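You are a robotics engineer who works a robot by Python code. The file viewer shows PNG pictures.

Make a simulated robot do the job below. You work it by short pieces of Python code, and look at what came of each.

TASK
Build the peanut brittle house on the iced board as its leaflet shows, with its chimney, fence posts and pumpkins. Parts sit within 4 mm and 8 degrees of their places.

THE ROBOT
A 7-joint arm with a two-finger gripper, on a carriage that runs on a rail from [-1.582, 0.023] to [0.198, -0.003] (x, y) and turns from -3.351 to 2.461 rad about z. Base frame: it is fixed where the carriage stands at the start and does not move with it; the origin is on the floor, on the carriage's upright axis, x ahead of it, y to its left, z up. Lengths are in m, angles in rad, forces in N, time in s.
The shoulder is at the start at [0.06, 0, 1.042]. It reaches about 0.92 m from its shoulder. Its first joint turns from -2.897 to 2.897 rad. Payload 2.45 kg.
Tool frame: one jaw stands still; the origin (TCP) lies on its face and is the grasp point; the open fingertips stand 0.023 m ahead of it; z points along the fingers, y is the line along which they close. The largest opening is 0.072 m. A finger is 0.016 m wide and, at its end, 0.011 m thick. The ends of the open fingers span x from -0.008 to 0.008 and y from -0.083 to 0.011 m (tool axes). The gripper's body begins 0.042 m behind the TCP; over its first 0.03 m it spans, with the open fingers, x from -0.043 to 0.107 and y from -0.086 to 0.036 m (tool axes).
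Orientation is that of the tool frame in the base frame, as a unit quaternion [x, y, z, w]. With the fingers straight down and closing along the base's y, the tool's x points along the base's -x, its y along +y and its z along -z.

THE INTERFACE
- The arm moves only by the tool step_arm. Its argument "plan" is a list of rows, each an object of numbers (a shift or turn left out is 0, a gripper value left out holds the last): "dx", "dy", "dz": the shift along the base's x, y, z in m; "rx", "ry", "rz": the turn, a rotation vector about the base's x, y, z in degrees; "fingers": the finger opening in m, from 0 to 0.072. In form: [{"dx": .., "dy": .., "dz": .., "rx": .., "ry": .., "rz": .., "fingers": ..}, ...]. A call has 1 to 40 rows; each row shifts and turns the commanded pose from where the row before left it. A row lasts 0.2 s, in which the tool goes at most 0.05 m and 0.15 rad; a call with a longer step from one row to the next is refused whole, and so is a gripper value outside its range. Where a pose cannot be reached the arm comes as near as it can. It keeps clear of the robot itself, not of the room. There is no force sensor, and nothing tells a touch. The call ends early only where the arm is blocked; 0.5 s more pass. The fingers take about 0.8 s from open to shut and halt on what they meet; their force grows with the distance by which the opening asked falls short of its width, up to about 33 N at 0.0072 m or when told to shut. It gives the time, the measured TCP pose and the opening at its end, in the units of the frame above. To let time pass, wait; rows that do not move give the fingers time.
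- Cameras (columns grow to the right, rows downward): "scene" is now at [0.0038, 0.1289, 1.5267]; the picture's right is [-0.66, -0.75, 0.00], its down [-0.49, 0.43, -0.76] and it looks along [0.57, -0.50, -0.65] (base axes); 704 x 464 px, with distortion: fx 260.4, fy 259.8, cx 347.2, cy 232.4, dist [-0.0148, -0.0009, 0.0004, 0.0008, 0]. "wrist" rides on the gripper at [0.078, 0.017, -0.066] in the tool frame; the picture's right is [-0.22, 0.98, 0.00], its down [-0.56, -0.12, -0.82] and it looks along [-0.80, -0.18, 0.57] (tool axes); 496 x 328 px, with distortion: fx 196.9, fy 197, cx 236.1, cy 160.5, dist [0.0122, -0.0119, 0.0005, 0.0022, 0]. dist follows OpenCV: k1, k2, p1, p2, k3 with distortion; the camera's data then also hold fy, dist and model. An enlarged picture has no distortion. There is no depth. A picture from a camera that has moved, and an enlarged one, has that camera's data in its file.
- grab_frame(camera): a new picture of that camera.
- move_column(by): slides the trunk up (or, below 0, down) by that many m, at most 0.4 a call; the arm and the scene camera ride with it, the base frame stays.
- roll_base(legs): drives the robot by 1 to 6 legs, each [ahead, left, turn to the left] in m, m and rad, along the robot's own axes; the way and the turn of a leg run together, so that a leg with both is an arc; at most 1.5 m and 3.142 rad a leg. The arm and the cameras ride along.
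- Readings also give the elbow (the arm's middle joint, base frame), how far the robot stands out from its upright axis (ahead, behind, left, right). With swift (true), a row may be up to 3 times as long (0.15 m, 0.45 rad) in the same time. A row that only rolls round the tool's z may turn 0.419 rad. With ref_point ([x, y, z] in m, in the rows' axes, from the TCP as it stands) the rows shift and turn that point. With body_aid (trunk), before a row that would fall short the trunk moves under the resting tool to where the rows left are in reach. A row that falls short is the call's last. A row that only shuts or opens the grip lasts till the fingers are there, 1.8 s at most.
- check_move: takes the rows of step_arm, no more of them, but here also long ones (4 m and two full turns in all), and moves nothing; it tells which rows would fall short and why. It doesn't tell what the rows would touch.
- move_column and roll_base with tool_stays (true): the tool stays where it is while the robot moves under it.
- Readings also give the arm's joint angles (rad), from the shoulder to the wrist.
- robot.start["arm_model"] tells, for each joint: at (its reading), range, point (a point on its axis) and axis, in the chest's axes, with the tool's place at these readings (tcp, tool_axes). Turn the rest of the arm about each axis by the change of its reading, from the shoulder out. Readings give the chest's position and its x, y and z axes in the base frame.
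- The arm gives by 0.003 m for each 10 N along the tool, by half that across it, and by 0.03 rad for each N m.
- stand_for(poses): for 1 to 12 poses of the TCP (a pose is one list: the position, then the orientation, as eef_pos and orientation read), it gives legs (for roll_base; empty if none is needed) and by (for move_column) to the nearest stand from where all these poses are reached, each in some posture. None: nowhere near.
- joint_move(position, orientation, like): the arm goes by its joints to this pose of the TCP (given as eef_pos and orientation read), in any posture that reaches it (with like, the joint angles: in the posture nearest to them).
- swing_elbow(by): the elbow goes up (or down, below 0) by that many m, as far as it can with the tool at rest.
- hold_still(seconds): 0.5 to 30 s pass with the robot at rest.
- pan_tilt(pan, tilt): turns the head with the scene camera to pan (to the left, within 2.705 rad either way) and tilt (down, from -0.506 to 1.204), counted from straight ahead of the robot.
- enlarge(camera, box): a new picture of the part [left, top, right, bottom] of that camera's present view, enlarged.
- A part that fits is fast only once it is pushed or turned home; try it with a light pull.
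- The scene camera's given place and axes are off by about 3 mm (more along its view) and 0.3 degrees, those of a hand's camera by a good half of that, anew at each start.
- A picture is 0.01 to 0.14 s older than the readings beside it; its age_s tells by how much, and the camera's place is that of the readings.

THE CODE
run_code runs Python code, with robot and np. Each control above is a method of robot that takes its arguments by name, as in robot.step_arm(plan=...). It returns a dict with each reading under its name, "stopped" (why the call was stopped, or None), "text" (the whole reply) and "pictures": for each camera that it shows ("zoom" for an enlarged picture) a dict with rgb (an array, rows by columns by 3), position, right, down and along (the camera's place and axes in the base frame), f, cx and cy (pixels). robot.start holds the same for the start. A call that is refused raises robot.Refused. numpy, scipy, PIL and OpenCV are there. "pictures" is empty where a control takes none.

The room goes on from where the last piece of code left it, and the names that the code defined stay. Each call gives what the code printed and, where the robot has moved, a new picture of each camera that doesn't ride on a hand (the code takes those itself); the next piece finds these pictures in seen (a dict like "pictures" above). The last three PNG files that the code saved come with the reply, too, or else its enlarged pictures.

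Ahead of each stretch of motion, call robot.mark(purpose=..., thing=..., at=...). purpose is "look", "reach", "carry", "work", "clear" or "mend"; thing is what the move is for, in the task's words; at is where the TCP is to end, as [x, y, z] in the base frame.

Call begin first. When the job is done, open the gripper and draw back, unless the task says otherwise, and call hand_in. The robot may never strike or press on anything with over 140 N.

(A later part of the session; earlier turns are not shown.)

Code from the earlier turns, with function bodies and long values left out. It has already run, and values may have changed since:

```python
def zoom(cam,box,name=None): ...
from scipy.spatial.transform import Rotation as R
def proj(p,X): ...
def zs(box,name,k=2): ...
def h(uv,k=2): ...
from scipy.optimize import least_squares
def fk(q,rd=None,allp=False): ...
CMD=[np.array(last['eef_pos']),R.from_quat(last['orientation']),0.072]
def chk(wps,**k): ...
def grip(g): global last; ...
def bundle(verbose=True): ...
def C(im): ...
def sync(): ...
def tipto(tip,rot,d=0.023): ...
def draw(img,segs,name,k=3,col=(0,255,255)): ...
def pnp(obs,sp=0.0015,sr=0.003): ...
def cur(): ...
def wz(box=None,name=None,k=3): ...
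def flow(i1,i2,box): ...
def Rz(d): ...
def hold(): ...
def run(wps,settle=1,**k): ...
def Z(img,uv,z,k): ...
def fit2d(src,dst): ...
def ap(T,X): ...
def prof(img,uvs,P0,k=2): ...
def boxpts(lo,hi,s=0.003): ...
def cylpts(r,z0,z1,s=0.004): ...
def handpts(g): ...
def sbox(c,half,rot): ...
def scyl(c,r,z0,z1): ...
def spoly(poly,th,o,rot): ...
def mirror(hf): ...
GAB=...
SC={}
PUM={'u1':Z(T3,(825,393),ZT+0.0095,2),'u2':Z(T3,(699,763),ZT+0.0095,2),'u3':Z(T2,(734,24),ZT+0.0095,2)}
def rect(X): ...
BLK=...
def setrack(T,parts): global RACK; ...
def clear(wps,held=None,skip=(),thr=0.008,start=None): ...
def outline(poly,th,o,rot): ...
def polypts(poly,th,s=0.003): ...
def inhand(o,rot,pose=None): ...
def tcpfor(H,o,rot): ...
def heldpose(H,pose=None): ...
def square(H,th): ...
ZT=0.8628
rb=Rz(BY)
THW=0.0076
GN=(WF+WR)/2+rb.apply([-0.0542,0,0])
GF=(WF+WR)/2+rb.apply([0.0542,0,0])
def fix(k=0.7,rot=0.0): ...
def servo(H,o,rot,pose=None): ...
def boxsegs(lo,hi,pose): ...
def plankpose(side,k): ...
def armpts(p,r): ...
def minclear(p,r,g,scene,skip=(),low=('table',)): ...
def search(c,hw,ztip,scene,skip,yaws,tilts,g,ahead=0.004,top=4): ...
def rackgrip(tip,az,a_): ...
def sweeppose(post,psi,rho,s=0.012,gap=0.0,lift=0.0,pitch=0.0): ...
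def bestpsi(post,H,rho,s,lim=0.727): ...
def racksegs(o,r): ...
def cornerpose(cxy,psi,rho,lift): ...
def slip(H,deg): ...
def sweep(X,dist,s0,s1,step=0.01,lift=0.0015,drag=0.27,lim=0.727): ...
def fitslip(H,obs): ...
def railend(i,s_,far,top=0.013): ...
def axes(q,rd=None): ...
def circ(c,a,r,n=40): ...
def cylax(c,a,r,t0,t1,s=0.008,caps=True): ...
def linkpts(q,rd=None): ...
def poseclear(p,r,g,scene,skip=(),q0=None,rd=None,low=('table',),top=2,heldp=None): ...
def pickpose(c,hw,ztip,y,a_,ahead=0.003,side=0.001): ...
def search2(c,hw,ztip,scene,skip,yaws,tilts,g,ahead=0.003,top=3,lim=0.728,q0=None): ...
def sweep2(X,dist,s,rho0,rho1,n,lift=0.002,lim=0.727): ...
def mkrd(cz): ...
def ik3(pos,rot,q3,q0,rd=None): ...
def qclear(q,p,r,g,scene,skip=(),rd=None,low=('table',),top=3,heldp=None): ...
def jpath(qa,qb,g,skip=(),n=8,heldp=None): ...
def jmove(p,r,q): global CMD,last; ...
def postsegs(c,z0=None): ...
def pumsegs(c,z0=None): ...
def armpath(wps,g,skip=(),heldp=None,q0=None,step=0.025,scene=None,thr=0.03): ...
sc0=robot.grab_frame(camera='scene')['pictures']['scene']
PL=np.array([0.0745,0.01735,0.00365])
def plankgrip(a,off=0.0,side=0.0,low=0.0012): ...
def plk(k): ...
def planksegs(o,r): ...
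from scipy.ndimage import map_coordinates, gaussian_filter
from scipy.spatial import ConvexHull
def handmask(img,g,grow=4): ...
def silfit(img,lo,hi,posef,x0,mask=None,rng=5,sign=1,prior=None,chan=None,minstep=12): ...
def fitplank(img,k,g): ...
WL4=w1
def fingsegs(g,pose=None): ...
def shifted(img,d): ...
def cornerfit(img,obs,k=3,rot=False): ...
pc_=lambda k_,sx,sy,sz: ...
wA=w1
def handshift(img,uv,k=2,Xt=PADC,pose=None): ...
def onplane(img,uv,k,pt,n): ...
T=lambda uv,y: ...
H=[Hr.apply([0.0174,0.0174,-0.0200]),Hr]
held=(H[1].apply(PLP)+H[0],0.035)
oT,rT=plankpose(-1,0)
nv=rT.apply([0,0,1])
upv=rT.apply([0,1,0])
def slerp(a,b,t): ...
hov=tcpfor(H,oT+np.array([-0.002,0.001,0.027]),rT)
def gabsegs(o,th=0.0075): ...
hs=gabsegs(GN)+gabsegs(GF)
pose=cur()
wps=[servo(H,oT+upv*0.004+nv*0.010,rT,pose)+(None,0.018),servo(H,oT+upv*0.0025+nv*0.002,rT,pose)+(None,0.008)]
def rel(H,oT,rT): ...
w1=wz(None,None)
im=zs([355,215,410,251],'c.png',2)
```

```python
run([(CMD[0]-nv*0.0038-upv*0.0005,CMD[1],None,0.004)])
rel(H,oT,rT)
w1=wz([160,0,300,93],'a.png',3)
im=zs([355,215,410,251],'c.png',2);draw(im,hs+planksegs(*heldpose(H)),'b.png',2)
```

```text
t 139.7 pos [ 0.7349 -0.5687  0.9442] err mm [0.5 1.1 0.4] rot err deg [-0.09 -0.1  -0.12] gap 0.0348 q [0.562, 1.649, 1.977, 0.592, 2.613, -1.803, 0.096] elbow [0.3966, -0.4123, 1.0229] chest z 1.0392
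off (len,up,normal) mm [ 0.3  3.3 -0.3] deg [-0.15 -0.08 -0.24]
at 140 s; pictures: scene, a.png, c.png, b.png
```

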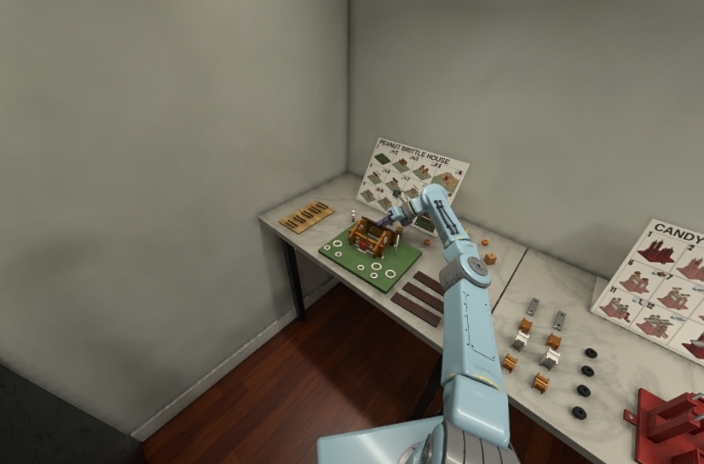

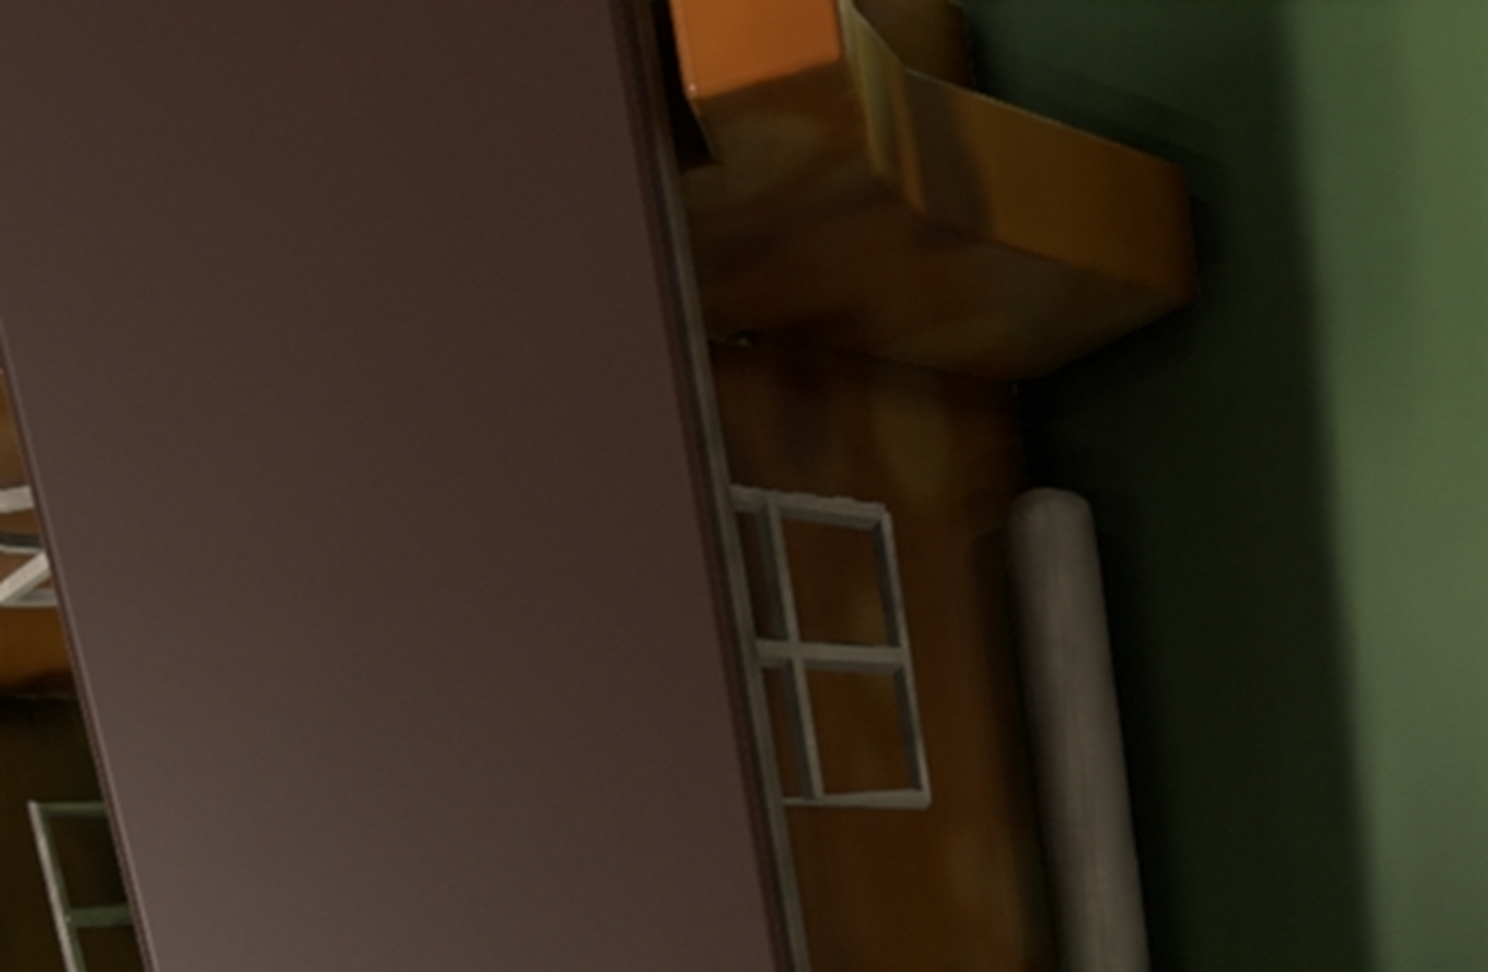

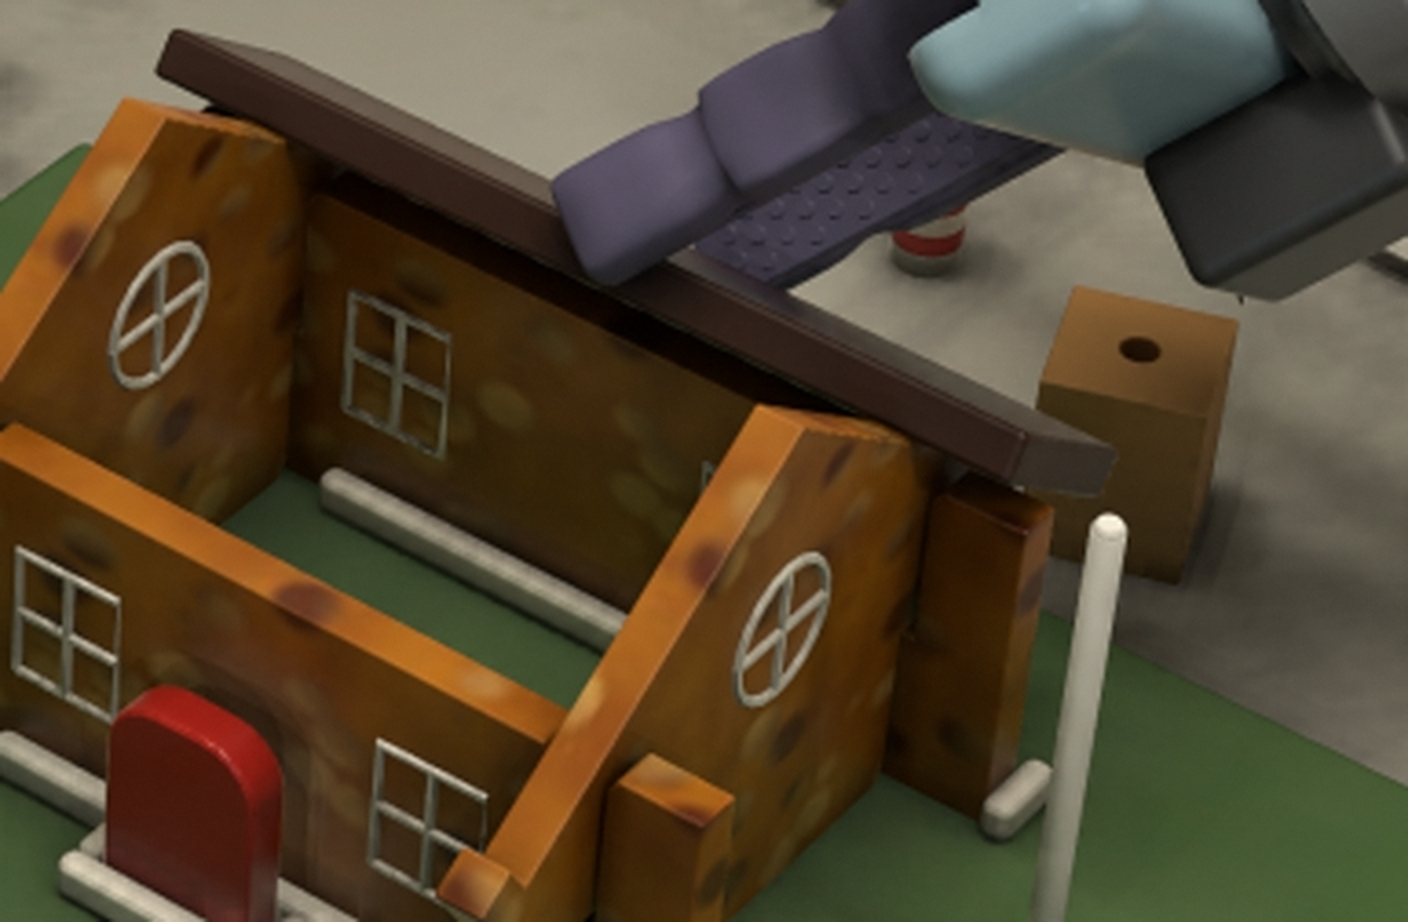

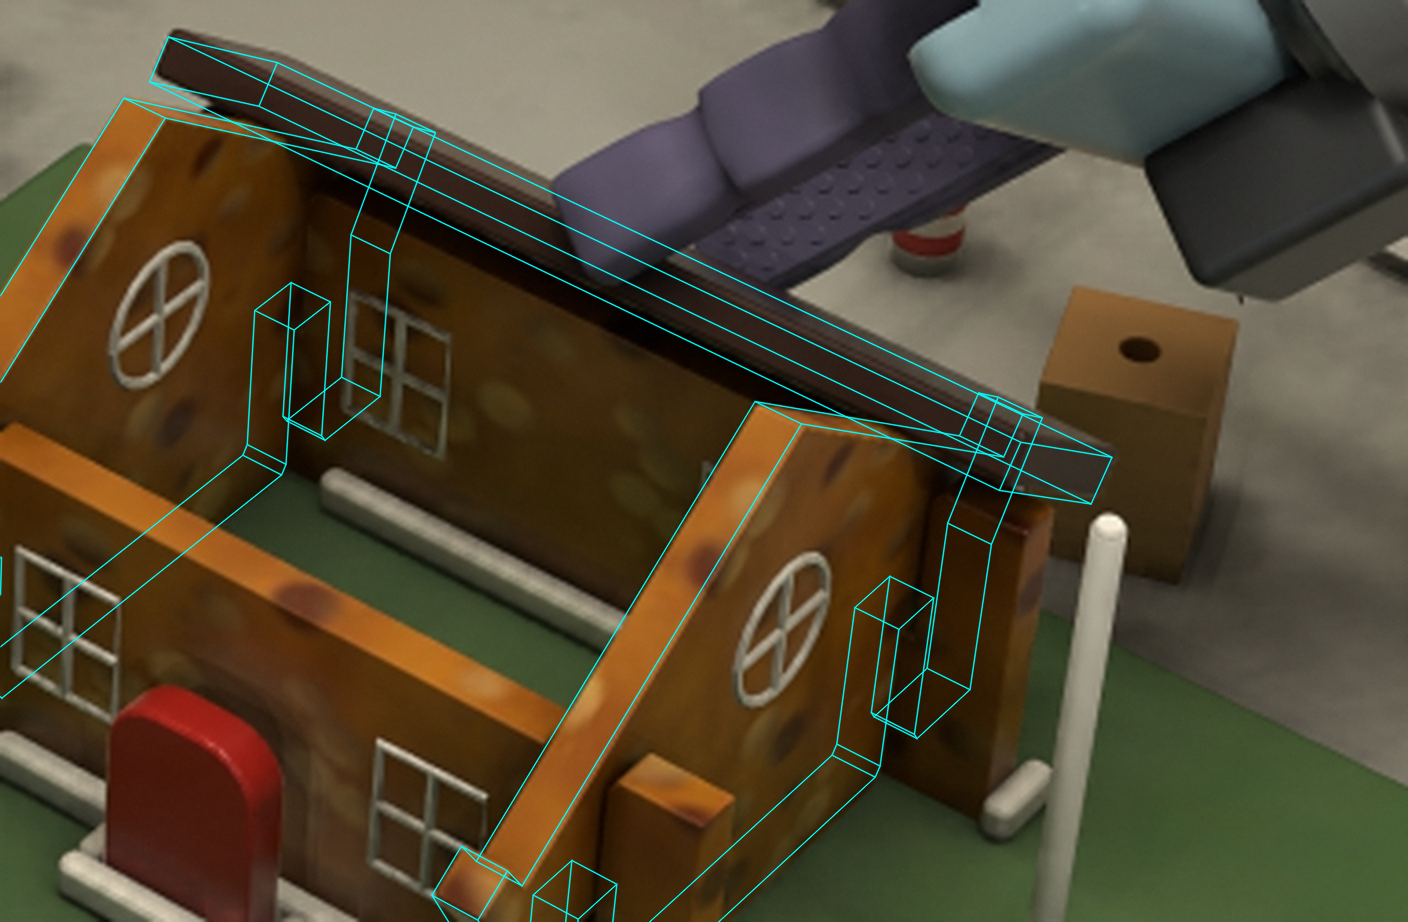

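```python
run([(CMD[0]-nv*0.001,CMD[1],None,0.004)],settle=0)
robot.mark(purpose='clear',thing='roof plank (rear lower)',at=[float(v) for v in CMD[0]+nv*0.03])
grip(0.041)
run([(CMD[0]-upv*0.0042+nv*0.0005,CMD[1],None,0.005)])
w1=wz([160,0,300,93],'a.png',3);w2=wz([120,80,280,187],'b.png',3)
im=zs([355,215,410,251],'c.png',2)
```

```text
t 140.0 pos [ 0.735  -0.5691  0.9454] err mm [0.7 0.2 2.5] rot err deg [-0.12 -0.16 -0.04] gap 0.0348 q [0.565, 1.649, 1.977, 0.602, 2.611, -1.799, 0.098] elbow [0.3968, -0.4175, 1.0219] chest z 1.0393
gap 0.0411 err mm [ 0.4  1.1 -1. ] rot err deg [-0.01 -0.08 -0.09] None
t 141.5 pos [ 0.7344 -0.5719  0.9397] err mm [ 0.   1.1 -1.2] rot err deg [-0.06 -0.19 -0.05] gap 0.0409 q [0.553, 1.651, 1.979, 0.565, 2.616, -1.81, 0.079] elbow [0.4005, -0.4133, 1.0229] chest z 1.0392
at 141 s; pictures: scene, a.png, b.png, c.png
```

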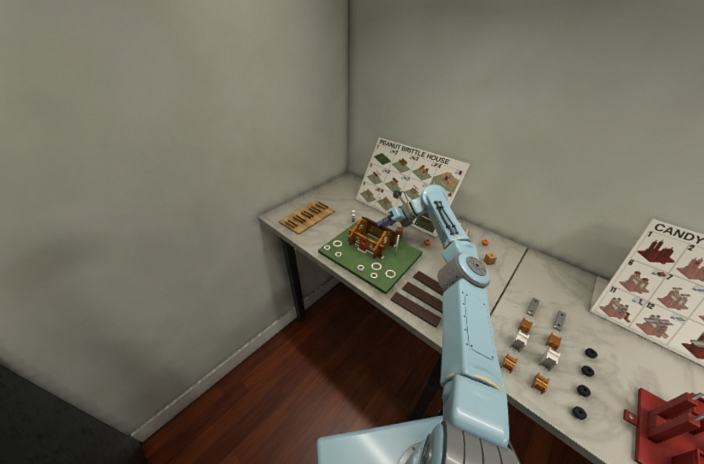

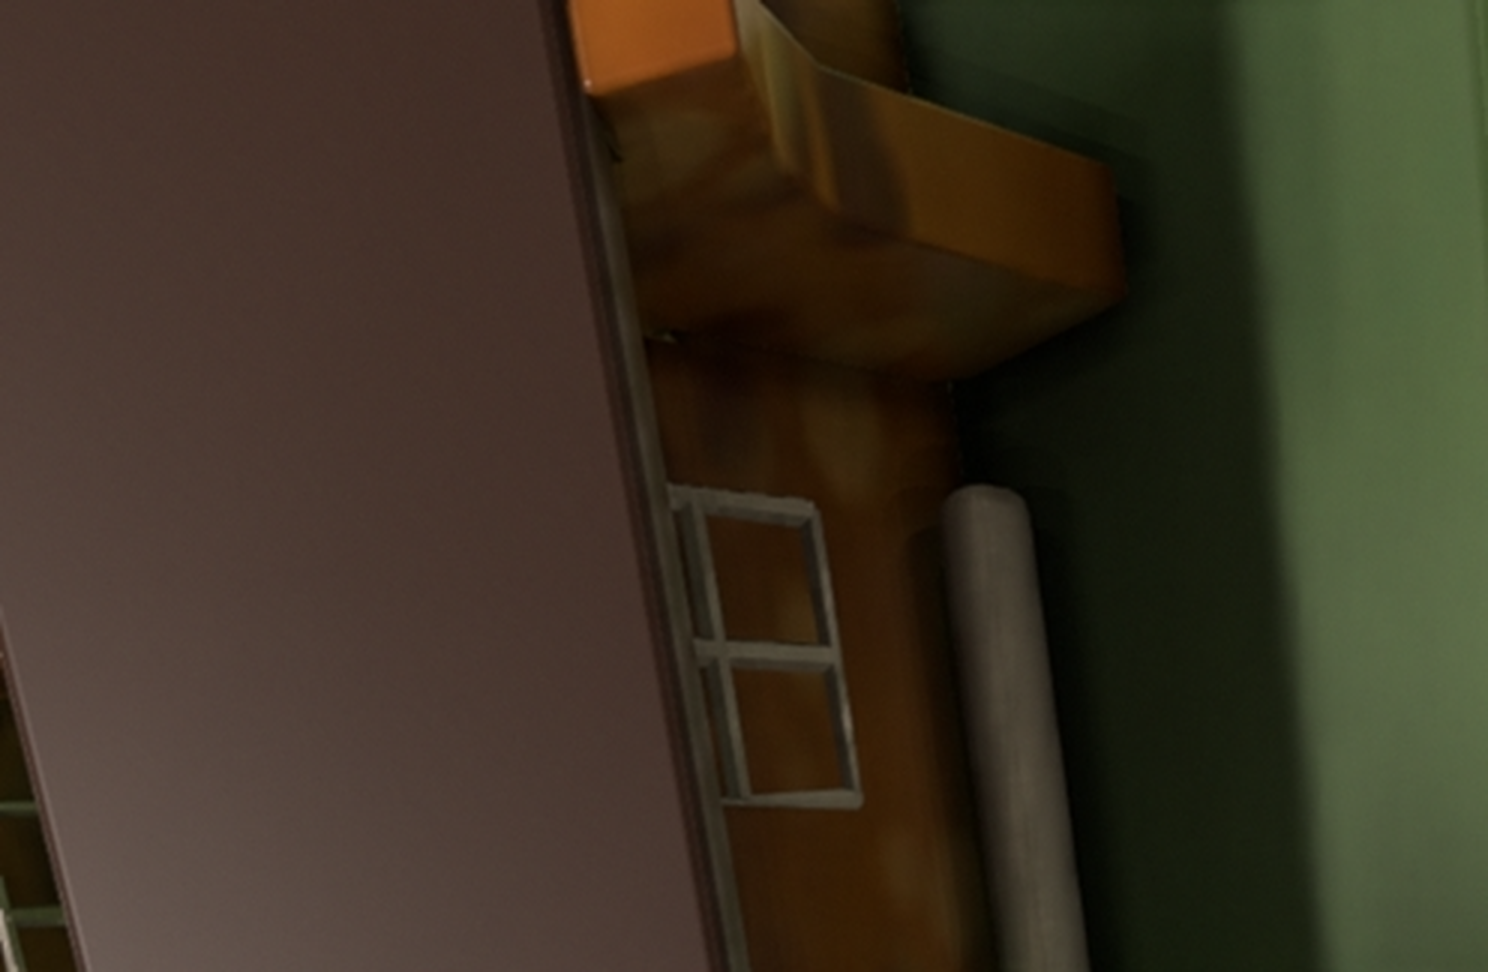

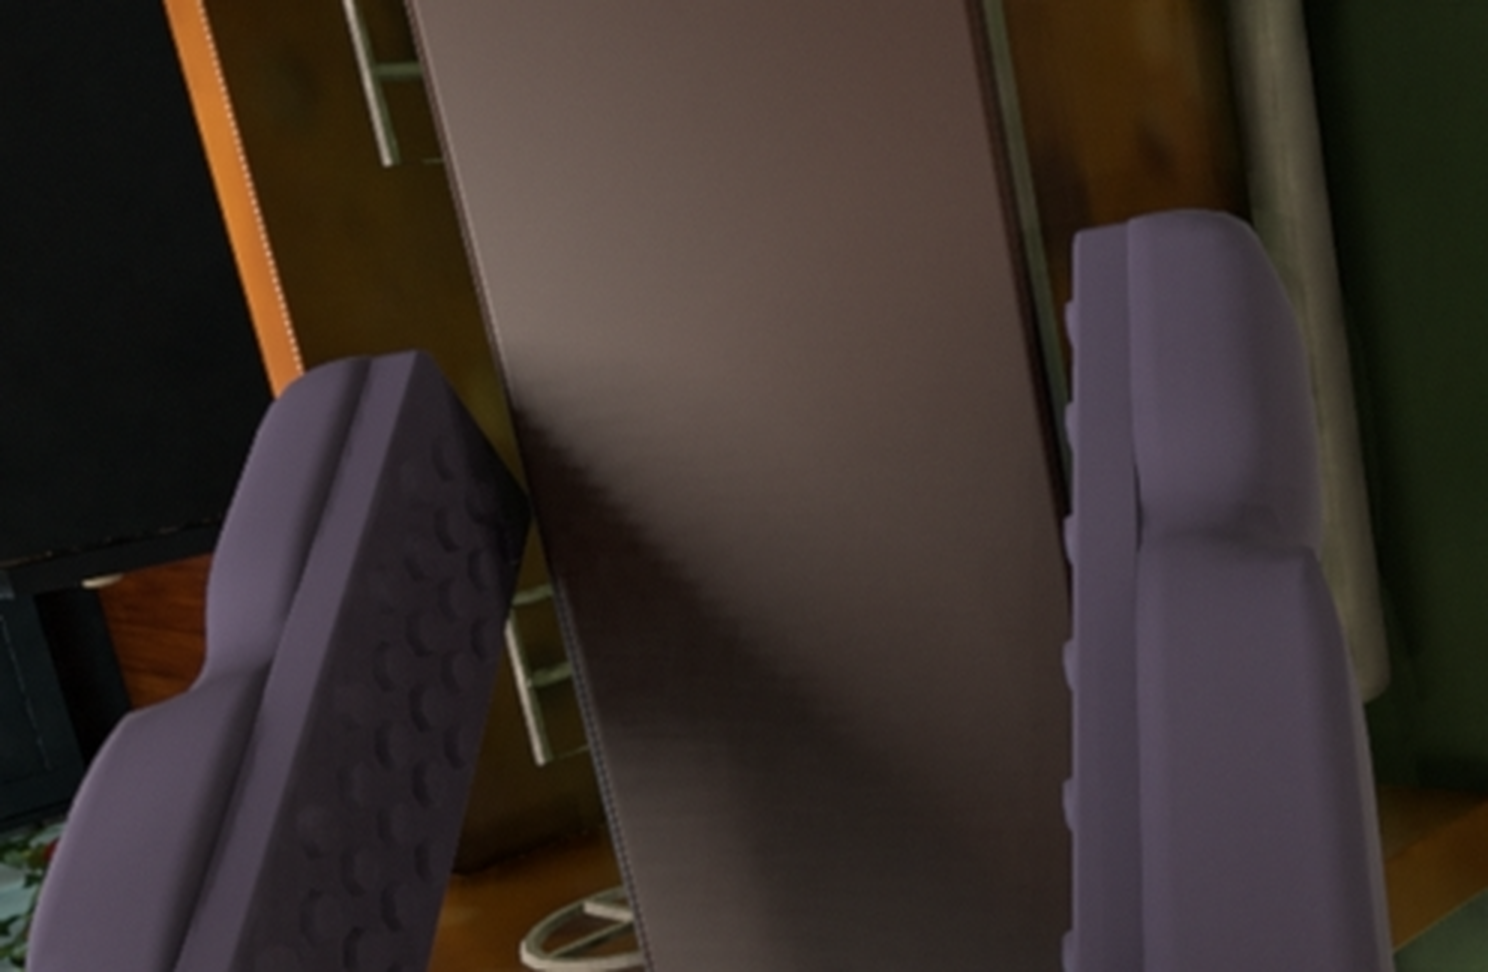

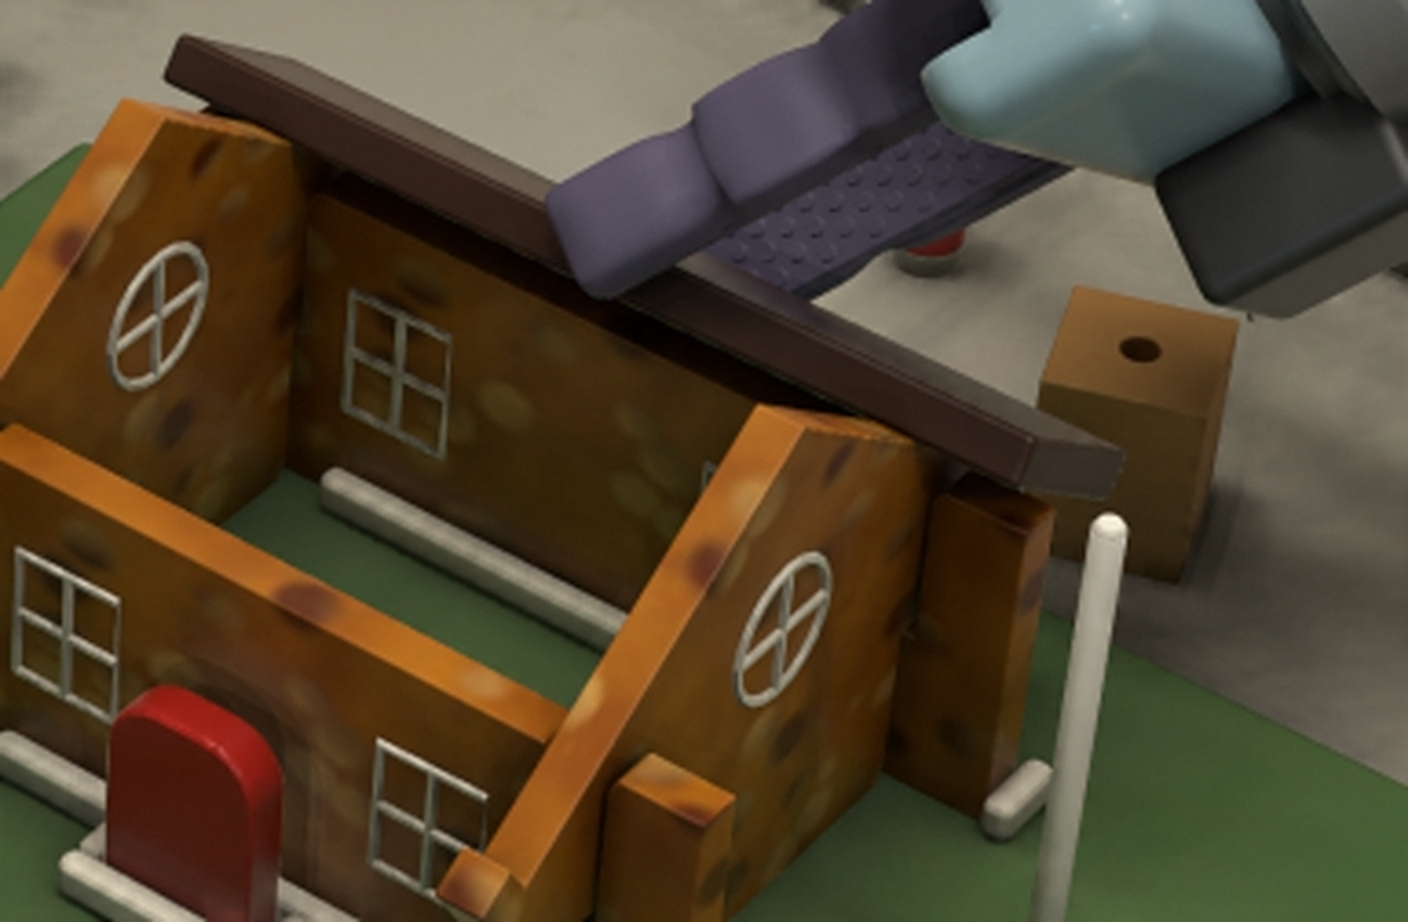

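```python
def platefit(img,obs,oT,rT,k=2,free=(0,1)):
    def f(x):
        d=np.zeros(3);d[list(free)]=x*0.001
        return np.concatenate([proj(C(img),oT+rT.apply(PL*np.array(s_)+d))[0]-h(uv,k) for s_,uv in obs])
    s=least_squares(f,np.zeros(len(free)));print('offset mm',np.round(s.x,2),'res',np.round(s.fun,1));return s.x
platefit(im,[((1,1,1),(183,35)),((1,1,-1),(163,79)),((-1,1,1),(1032,436)),((-1,1,-1),(1015,484)),((-1,-1,1),(1124,450)),((-1,-1,-1),(1106,498))],oT,rT,free=(0,2))
SC['rl']=sbox(oT,PL,rT)
yv=CMD[1].as_matrix()[:,1]
out=[(CMD[0]+nv*0.012-upv*0.0005,CMD[1],None,0.012),(CMD[0]+nv*0.025+np.array([-0.03,0.008,0.02]),CMD[1],0.044)]
def occl(q,rd=None,targets=()):
    P_,Rr=fk(q);d_=linkpts(q);d_.update({k_:R.from_matrix(Rr).apply(v_)+P_ for k_,v_ in handpts(0.035).items()});A=np.vstack(list(d_.values()));cam=sc0['position'];res=[]
    for T_ in targets:
        u=T_-cam;L=np.linalg.norm(u);u=u/L;t=(A-cam)@u;m=t<L-0.004;res.append(round(float(np.linalg.norm((A-cam)[m]-np.outer(t[m],u),axis=1).min()),3))
    return res
oF,rF=plankpose(1,0)
for a_ in (60,75,90):
    G=plankgrip(a_,0.003);pg,rg=tcpfor(G,*plk('l3'))
    wps=out+[(np.array([0.60,-0.56,1.0]),slerp(CMD[1],rg,0.5)),(pg+np.array([0,0,0.05]),rg),(pg,rg)]
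    q1=armpath(wps,0.044);print(a_,'elbow',np.round(axes(q1)[0][3],3),occl(q1,targets=[pg+[0,0,-0.02]]))
    pF,rFh=tcpfor(G,oF,rF)
    q2=armpath(wps+[(pg+np.array([0,0,0.1]),rg),(pF+np.array([0,0,0.05]),rFh),(pF,rFh)],0.044);print('   elbow',np.round(axes(q2)[0][3],3),occl(q2,targets=[oF+rF.apply([s_*0.0745,0.01735,0]) for s_ in (-1,1)]))
```

```text
offset mm [0.13 0.84] res [-0.7 -0.9 -0.1 -0.4  1.7  0.1 -0.5  0.2  0.4  0.8 -1.   0.1]
arm [(('elbow', 'other'), (-0.0297, '17/17')), (('fore2', 'other'), (-0.029, '17/17')), (('fore', 'other'), (0.0065, '17/17'))] end q [ 1.38  1.83  1.83  1.96  1.98 -1.65  0.38] ik err 0.0
60 elbow [ 0.083 -0.405  0.945] [0.001]
arm [(('elbow', 'other'), (-0.0297, '17/35')), (('fore2', 'other'), (-0.029, '17/35')), (('fore', 'other'), (0.0065, '17/35'))] end q [ 0.73  1.59  1.74  1.77  1.38 -1.65  0.65] ik err 0.0
   elbow [ 0.338 -0.437  1.036] [0.016, 0.034]
arm [(('elbow', 'other'), (0.0162, '16/16'))] end q [ 1.28  1.66  1.73  1.89  2.1  -1.79  0.52] ik err 0.0
75 elbow [ 0.117 -0.428  1.008] [0.001]
arm [(('elbow', 'other'), (0.0162, '16/34'))] end q [ 0.61  1.43  1.6   1.63  1.62 -1.81  0.8 ] ik err 0.0
   elbow [ 0.382 -0.419  1.096] [0.032, 0.003]
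arm [] end q [ 1.16  1.53  1.61  1.79  2.26 -1.95  0.62] ik err 0.0
90 elbow [ 0.163 -0.441  1.058] [0.001]
arm [] end q [ 0.47  1.34  1.45  1.44  1.87 -1.99  0.88] ik err 0.0
   elbow [ 0.432 -0.39   1.128] [0.046, 0.001]
at 141 s; pictures: none, as the robot has not moved
```

```python
G=plankgrip(90,0.003,side=0.0025);pg,rg=tcpfor(G,*plk('l3'))
wps=out+[(np.array([0.60,-0.555,1.0]),slerp(CMD[1],rg,0.55)),(pg+np.array([0.015,-0.008,0.065]),rg),(pg+np.array([0,0,0.028]),rg,None,0.025)]
clear(wps,thr=0.015);chk(wps);armpath(wps,0.044)
robot.mark(purpose='reach',thing='roof plank (front lower)',at=[float(v) for v in pg])
run(wps)
w1=wz(None,None);draw(w1,sum([planksegs(*plk(k_)) for k_ in ('l1','l2','l3')],[]),'a.png',3)
im=zoom('scene',[385,235,510,345]);draw(im,fingsegs(0.044)+sum([planksegs(*plk(k_)) for k_ in ('l1','l2','l3')],[]),'b.png',2)
```

```text
clearance [(('fix', 'rl'), (0.0019, '1/58')), (('mov', 'rl'), (0.0043, '2/58'))]
14 rows; max wrist dist 0.7305 every row is in reach
arm [] end q [ 1.16  1.48  1.63  1.77  2.32 -1.97  0.62] ik err 0.0
t 144.7 pos [ 0.4832 -0.5007  0.9166] err mm [-0.5  1.1  1.6] rot err deg [-0.07  0.13  0.12] gap 0.0441 q [1.161, 1.489, 1.642, 1.78, 2.32, -1.99, 0.637] elbow [0.1639, -0.4427, 1.08] chest z 1.0419
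at 145 s; pictures: scene, a.png, b.png
```

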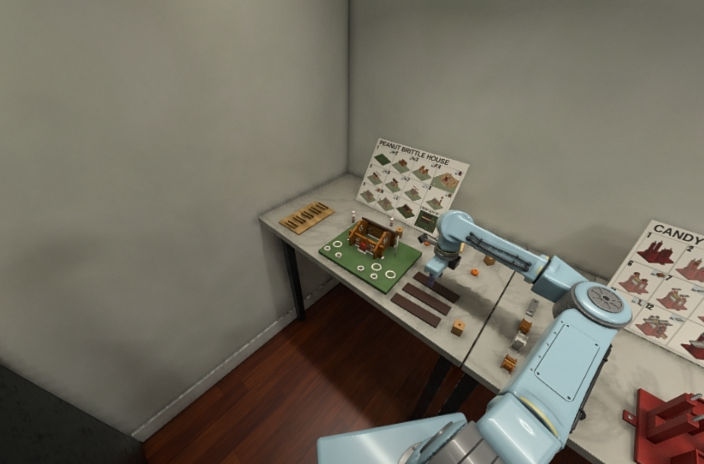

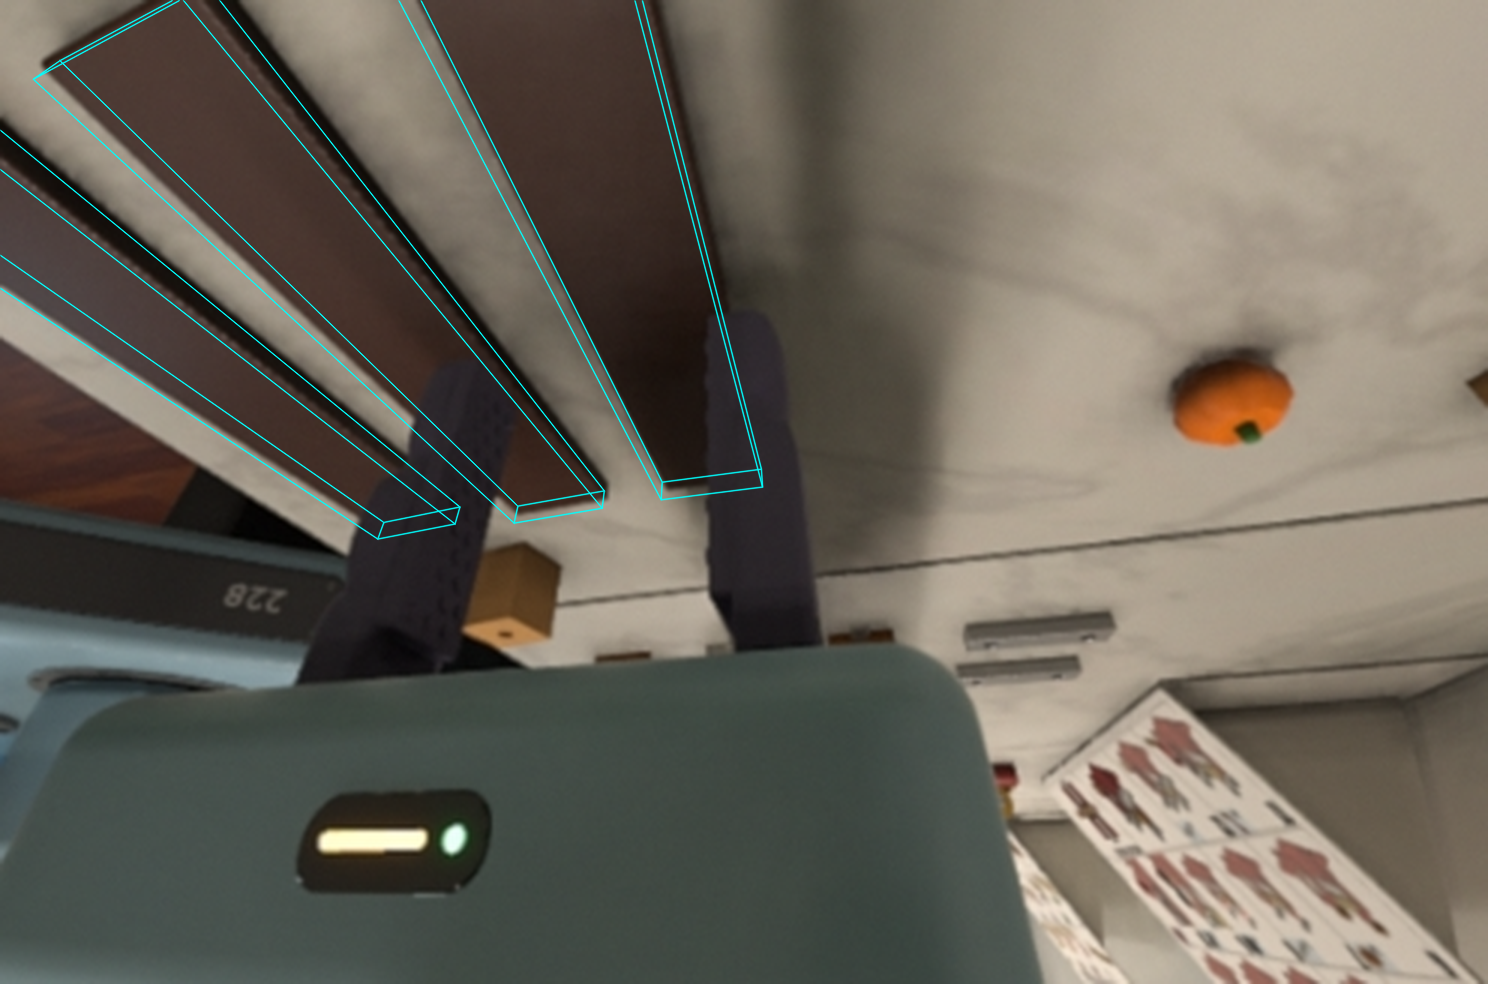

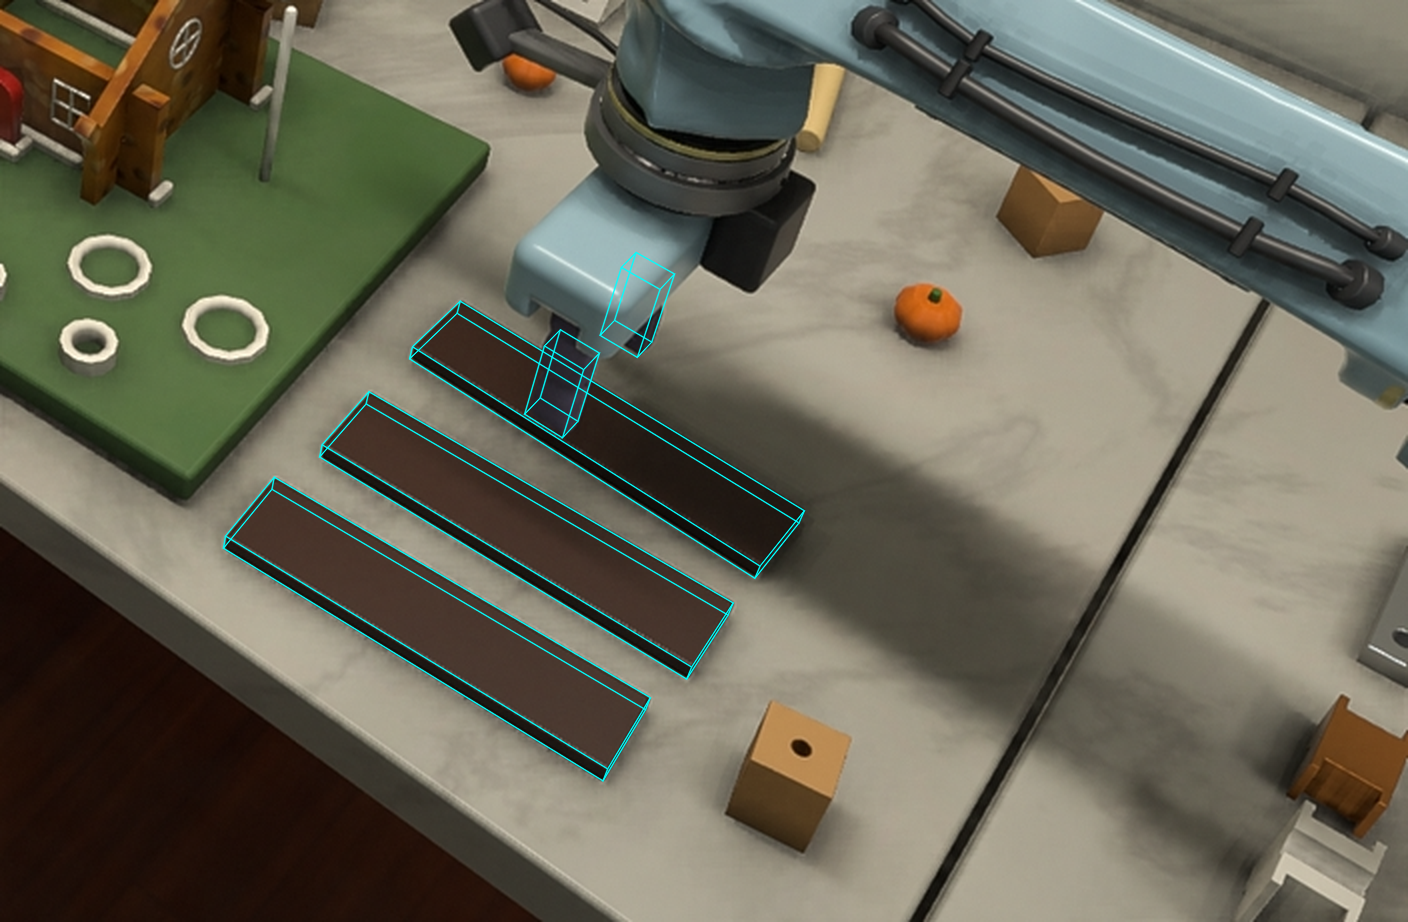

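```python
def edgeobs(img,lo,hi,o,r,mask=None,rng=5,sign=1,chan=None,minstep=12):
    ci=C(img);rgb=img['rgb'].astype(float);G_=gaussian_filter((rgb.mean(2) if chan is None else rgb@np.array(chan)),0.6);Hh,Ww=G_.shape
    cor=np.array([[x,y,z_] for x in (lo[0],hi[0]) for y in (lo[1],hi[1]) for z_ in (lo[2],hi[2])])
    uv=proj(dict(ci,dist=np.zeros(5)) if 'dist' in ci else ci,r.apply(cor)+o);hv=ConvexHull(uv).vertices;cen=uv.mean(0);obs=[]
    for i,j in zip(hv,np.roll(hv,-1)):
        L=np.linalg.norm(uv[j]-uv[i])
        if L<8: continue
        for t in np.linspace(0,1,int(min(L,600)/4)+2)[1:-1]:
            Xl=cor[i]+(cor[j]-cor[i])*t;u2=proj(ci,r.apply([Xl,Xl+(cor[j]-cor[i])*0.01])+o);u=u2[0];tn=u2[1]-u2[0];tn/=np.linalg.norm(tn);n=np.array([tn[1],-tn[0]])
            if n@(u-cen)<0: n=-n
            ss=np.arange(-rng,rng+0.01,0.25);pts=u+np.outer(ss,n)
            if pts.min()<1 or pts[:,0].max()>Ww-2 or pts[:,1].max()>Hh-2: continue
            if mask is not None and mask[pts[:,1].round().astype(int),pts[:,0].round().astype(int)].any(): continue
            v=map_coordinates(G_,[pts[:,1],pts[:,0]],order=1);g=sign*(v[6:]-v[:-6]);k_=np.argmax(g)
            if g[k_]<minstep or k_ in (0,len(g)-1): continue
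            w=np.clip(g-0.6*g[k_],0,None);w[np.abs(np.arange(len(g))-k_)>6]=0;obs.append((r.apply(Xl)+o,u+n*(w@ss[3:-3])/w.sum(),n))
    return obs
def biasfit(img,boxes,g,x0=(-1,2.7,3),prior=(2,2,1.5)):
    """offset of the true hand from its reading, from dark boxes whose places are known"""
    x0=np.r_[x0,0.3];x=x0.copy();mask=handmask(img,g)
    for it in range(3):
        obs=sum([edgeobs(shifted(img,x[:3]*0.001),-PL,PL,o,r,mask) for o,r in boxes],[])
        XL=np.array([o_[0] for o_ in obs]);U=np.array([o_[1] for o_ in obs]);N=np.array([o_[2] for o_ in obs]);ci=C(img)
        def f(x_): return np.r_[((proj(ci,XL-x_[:3]*0.001)-U)*N).sum(1)+x_[3],(x_-x0)/np.r_[prior,0.5]*0.5]
        s=least_squares(f,x,loss='soft_l1',f_scale=0.5);x=s.x
    print('bias mm, edge px',np.round(x,2),'n',len(obs),'rms',round(float(np.sqrt(np.mean(s.fun[:len(obs)]**2))),2));return x[:3]*0.001
b3_=biasfit(w1,[plk(k_) for k_ in ('l1','l2','l3')],0.044)
biasfit(WL4,[plk(k_) for k_ in ('l1','l2','l3','l4')],0.046);biasfit(wA,[plk(k_) for k_ in ('l2','l3','l4')],0.046)
draw(shifted(w1,b3_),sum([planksegs(*plk(k_)) for k_ in ('l1','l2','l3')],[]),'a.png',3)
```

```text
bias mm, edge px [-1.43  2.68  0.86 -0.09] n 239 rms 0.31
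bias mm, edge px [-0.91  1.83  0.54  0.09] n 293 rms 0.39
bias mm, edge px [-0.36  3.    1.65  0.28] n 240 rms 0.47
at 145 s; pictures: a.png
```

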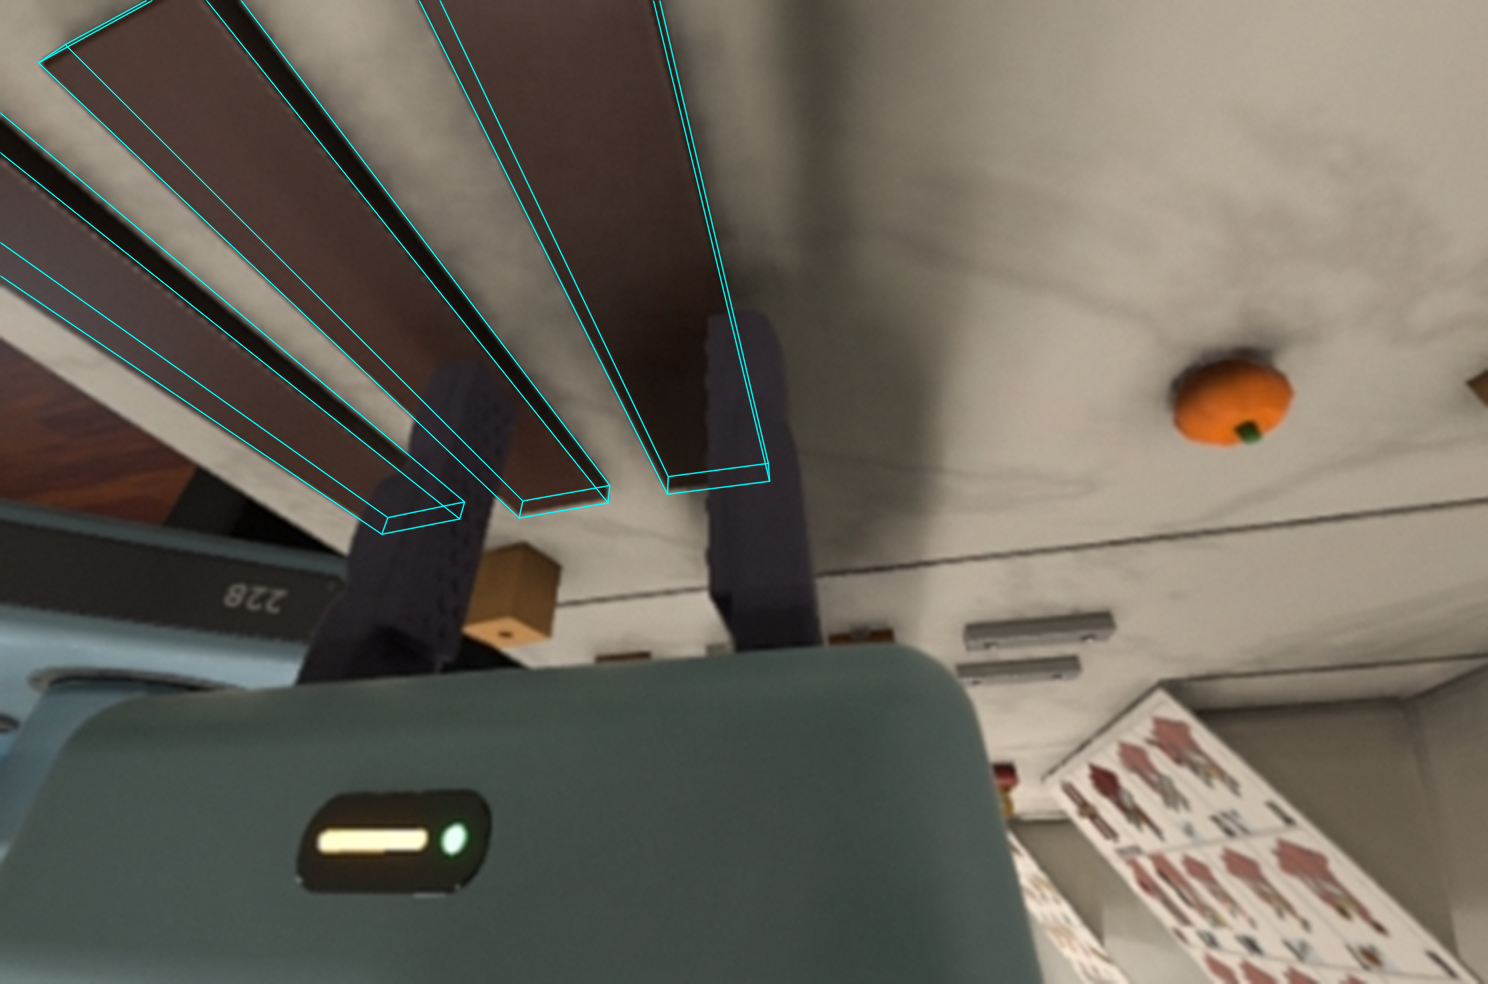

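```python
BF=np.array([-0.0014,0.0027,0.0026])
o3,r3=plk('l3');G=plankgrip(90,0.003,side=0.0018,low=0.0012)
pc,rc=servo(G,o3-BF,r3);pt=tcpfor(G,o3-BF,r3)[0];pc=(pc+pt)/2;pc[2]=pt[2]-0.0003
run([(pc+np.array([0,0,0.011]),rc,None,0.02),(pc,rc,None,0.011)])
tp,tr=cur();print('tip by reading',(tp+tr.apply([0,0,0.023]))[2]-ZT)
w1=wz(None,None);bb=biasfit(w1,[plk(k_) for k_ in ('l1','l2','l3')],0.044);print(inhand(o3-bb,r3)[0])
wz([140,80,280,173],'a.png',3)
im=zs([415,268,455,294],'b.png',2)
```

```text
t 145.7 pos [ 0.4847 -0.5038  0.8849] err mm [-0.7  0.5  0.8] rot err deg [-0.04  0.25  0.19] gap 0.0441 q [1.154, 1.569, 1.616, 1.773, 2.231, -1.977, 0.627] elbow [0.1653, -0.4422, 1.0546] chest z 1.0496
tip by reading -0.0009326005467427123
bias mm, edge px [-0.31  2.4   1.15 -0.09] n 215 rms 0.38
[-0.0101 -0.0194  0.0196]
at 146 s; pictures: scene, a.png, b.png
```

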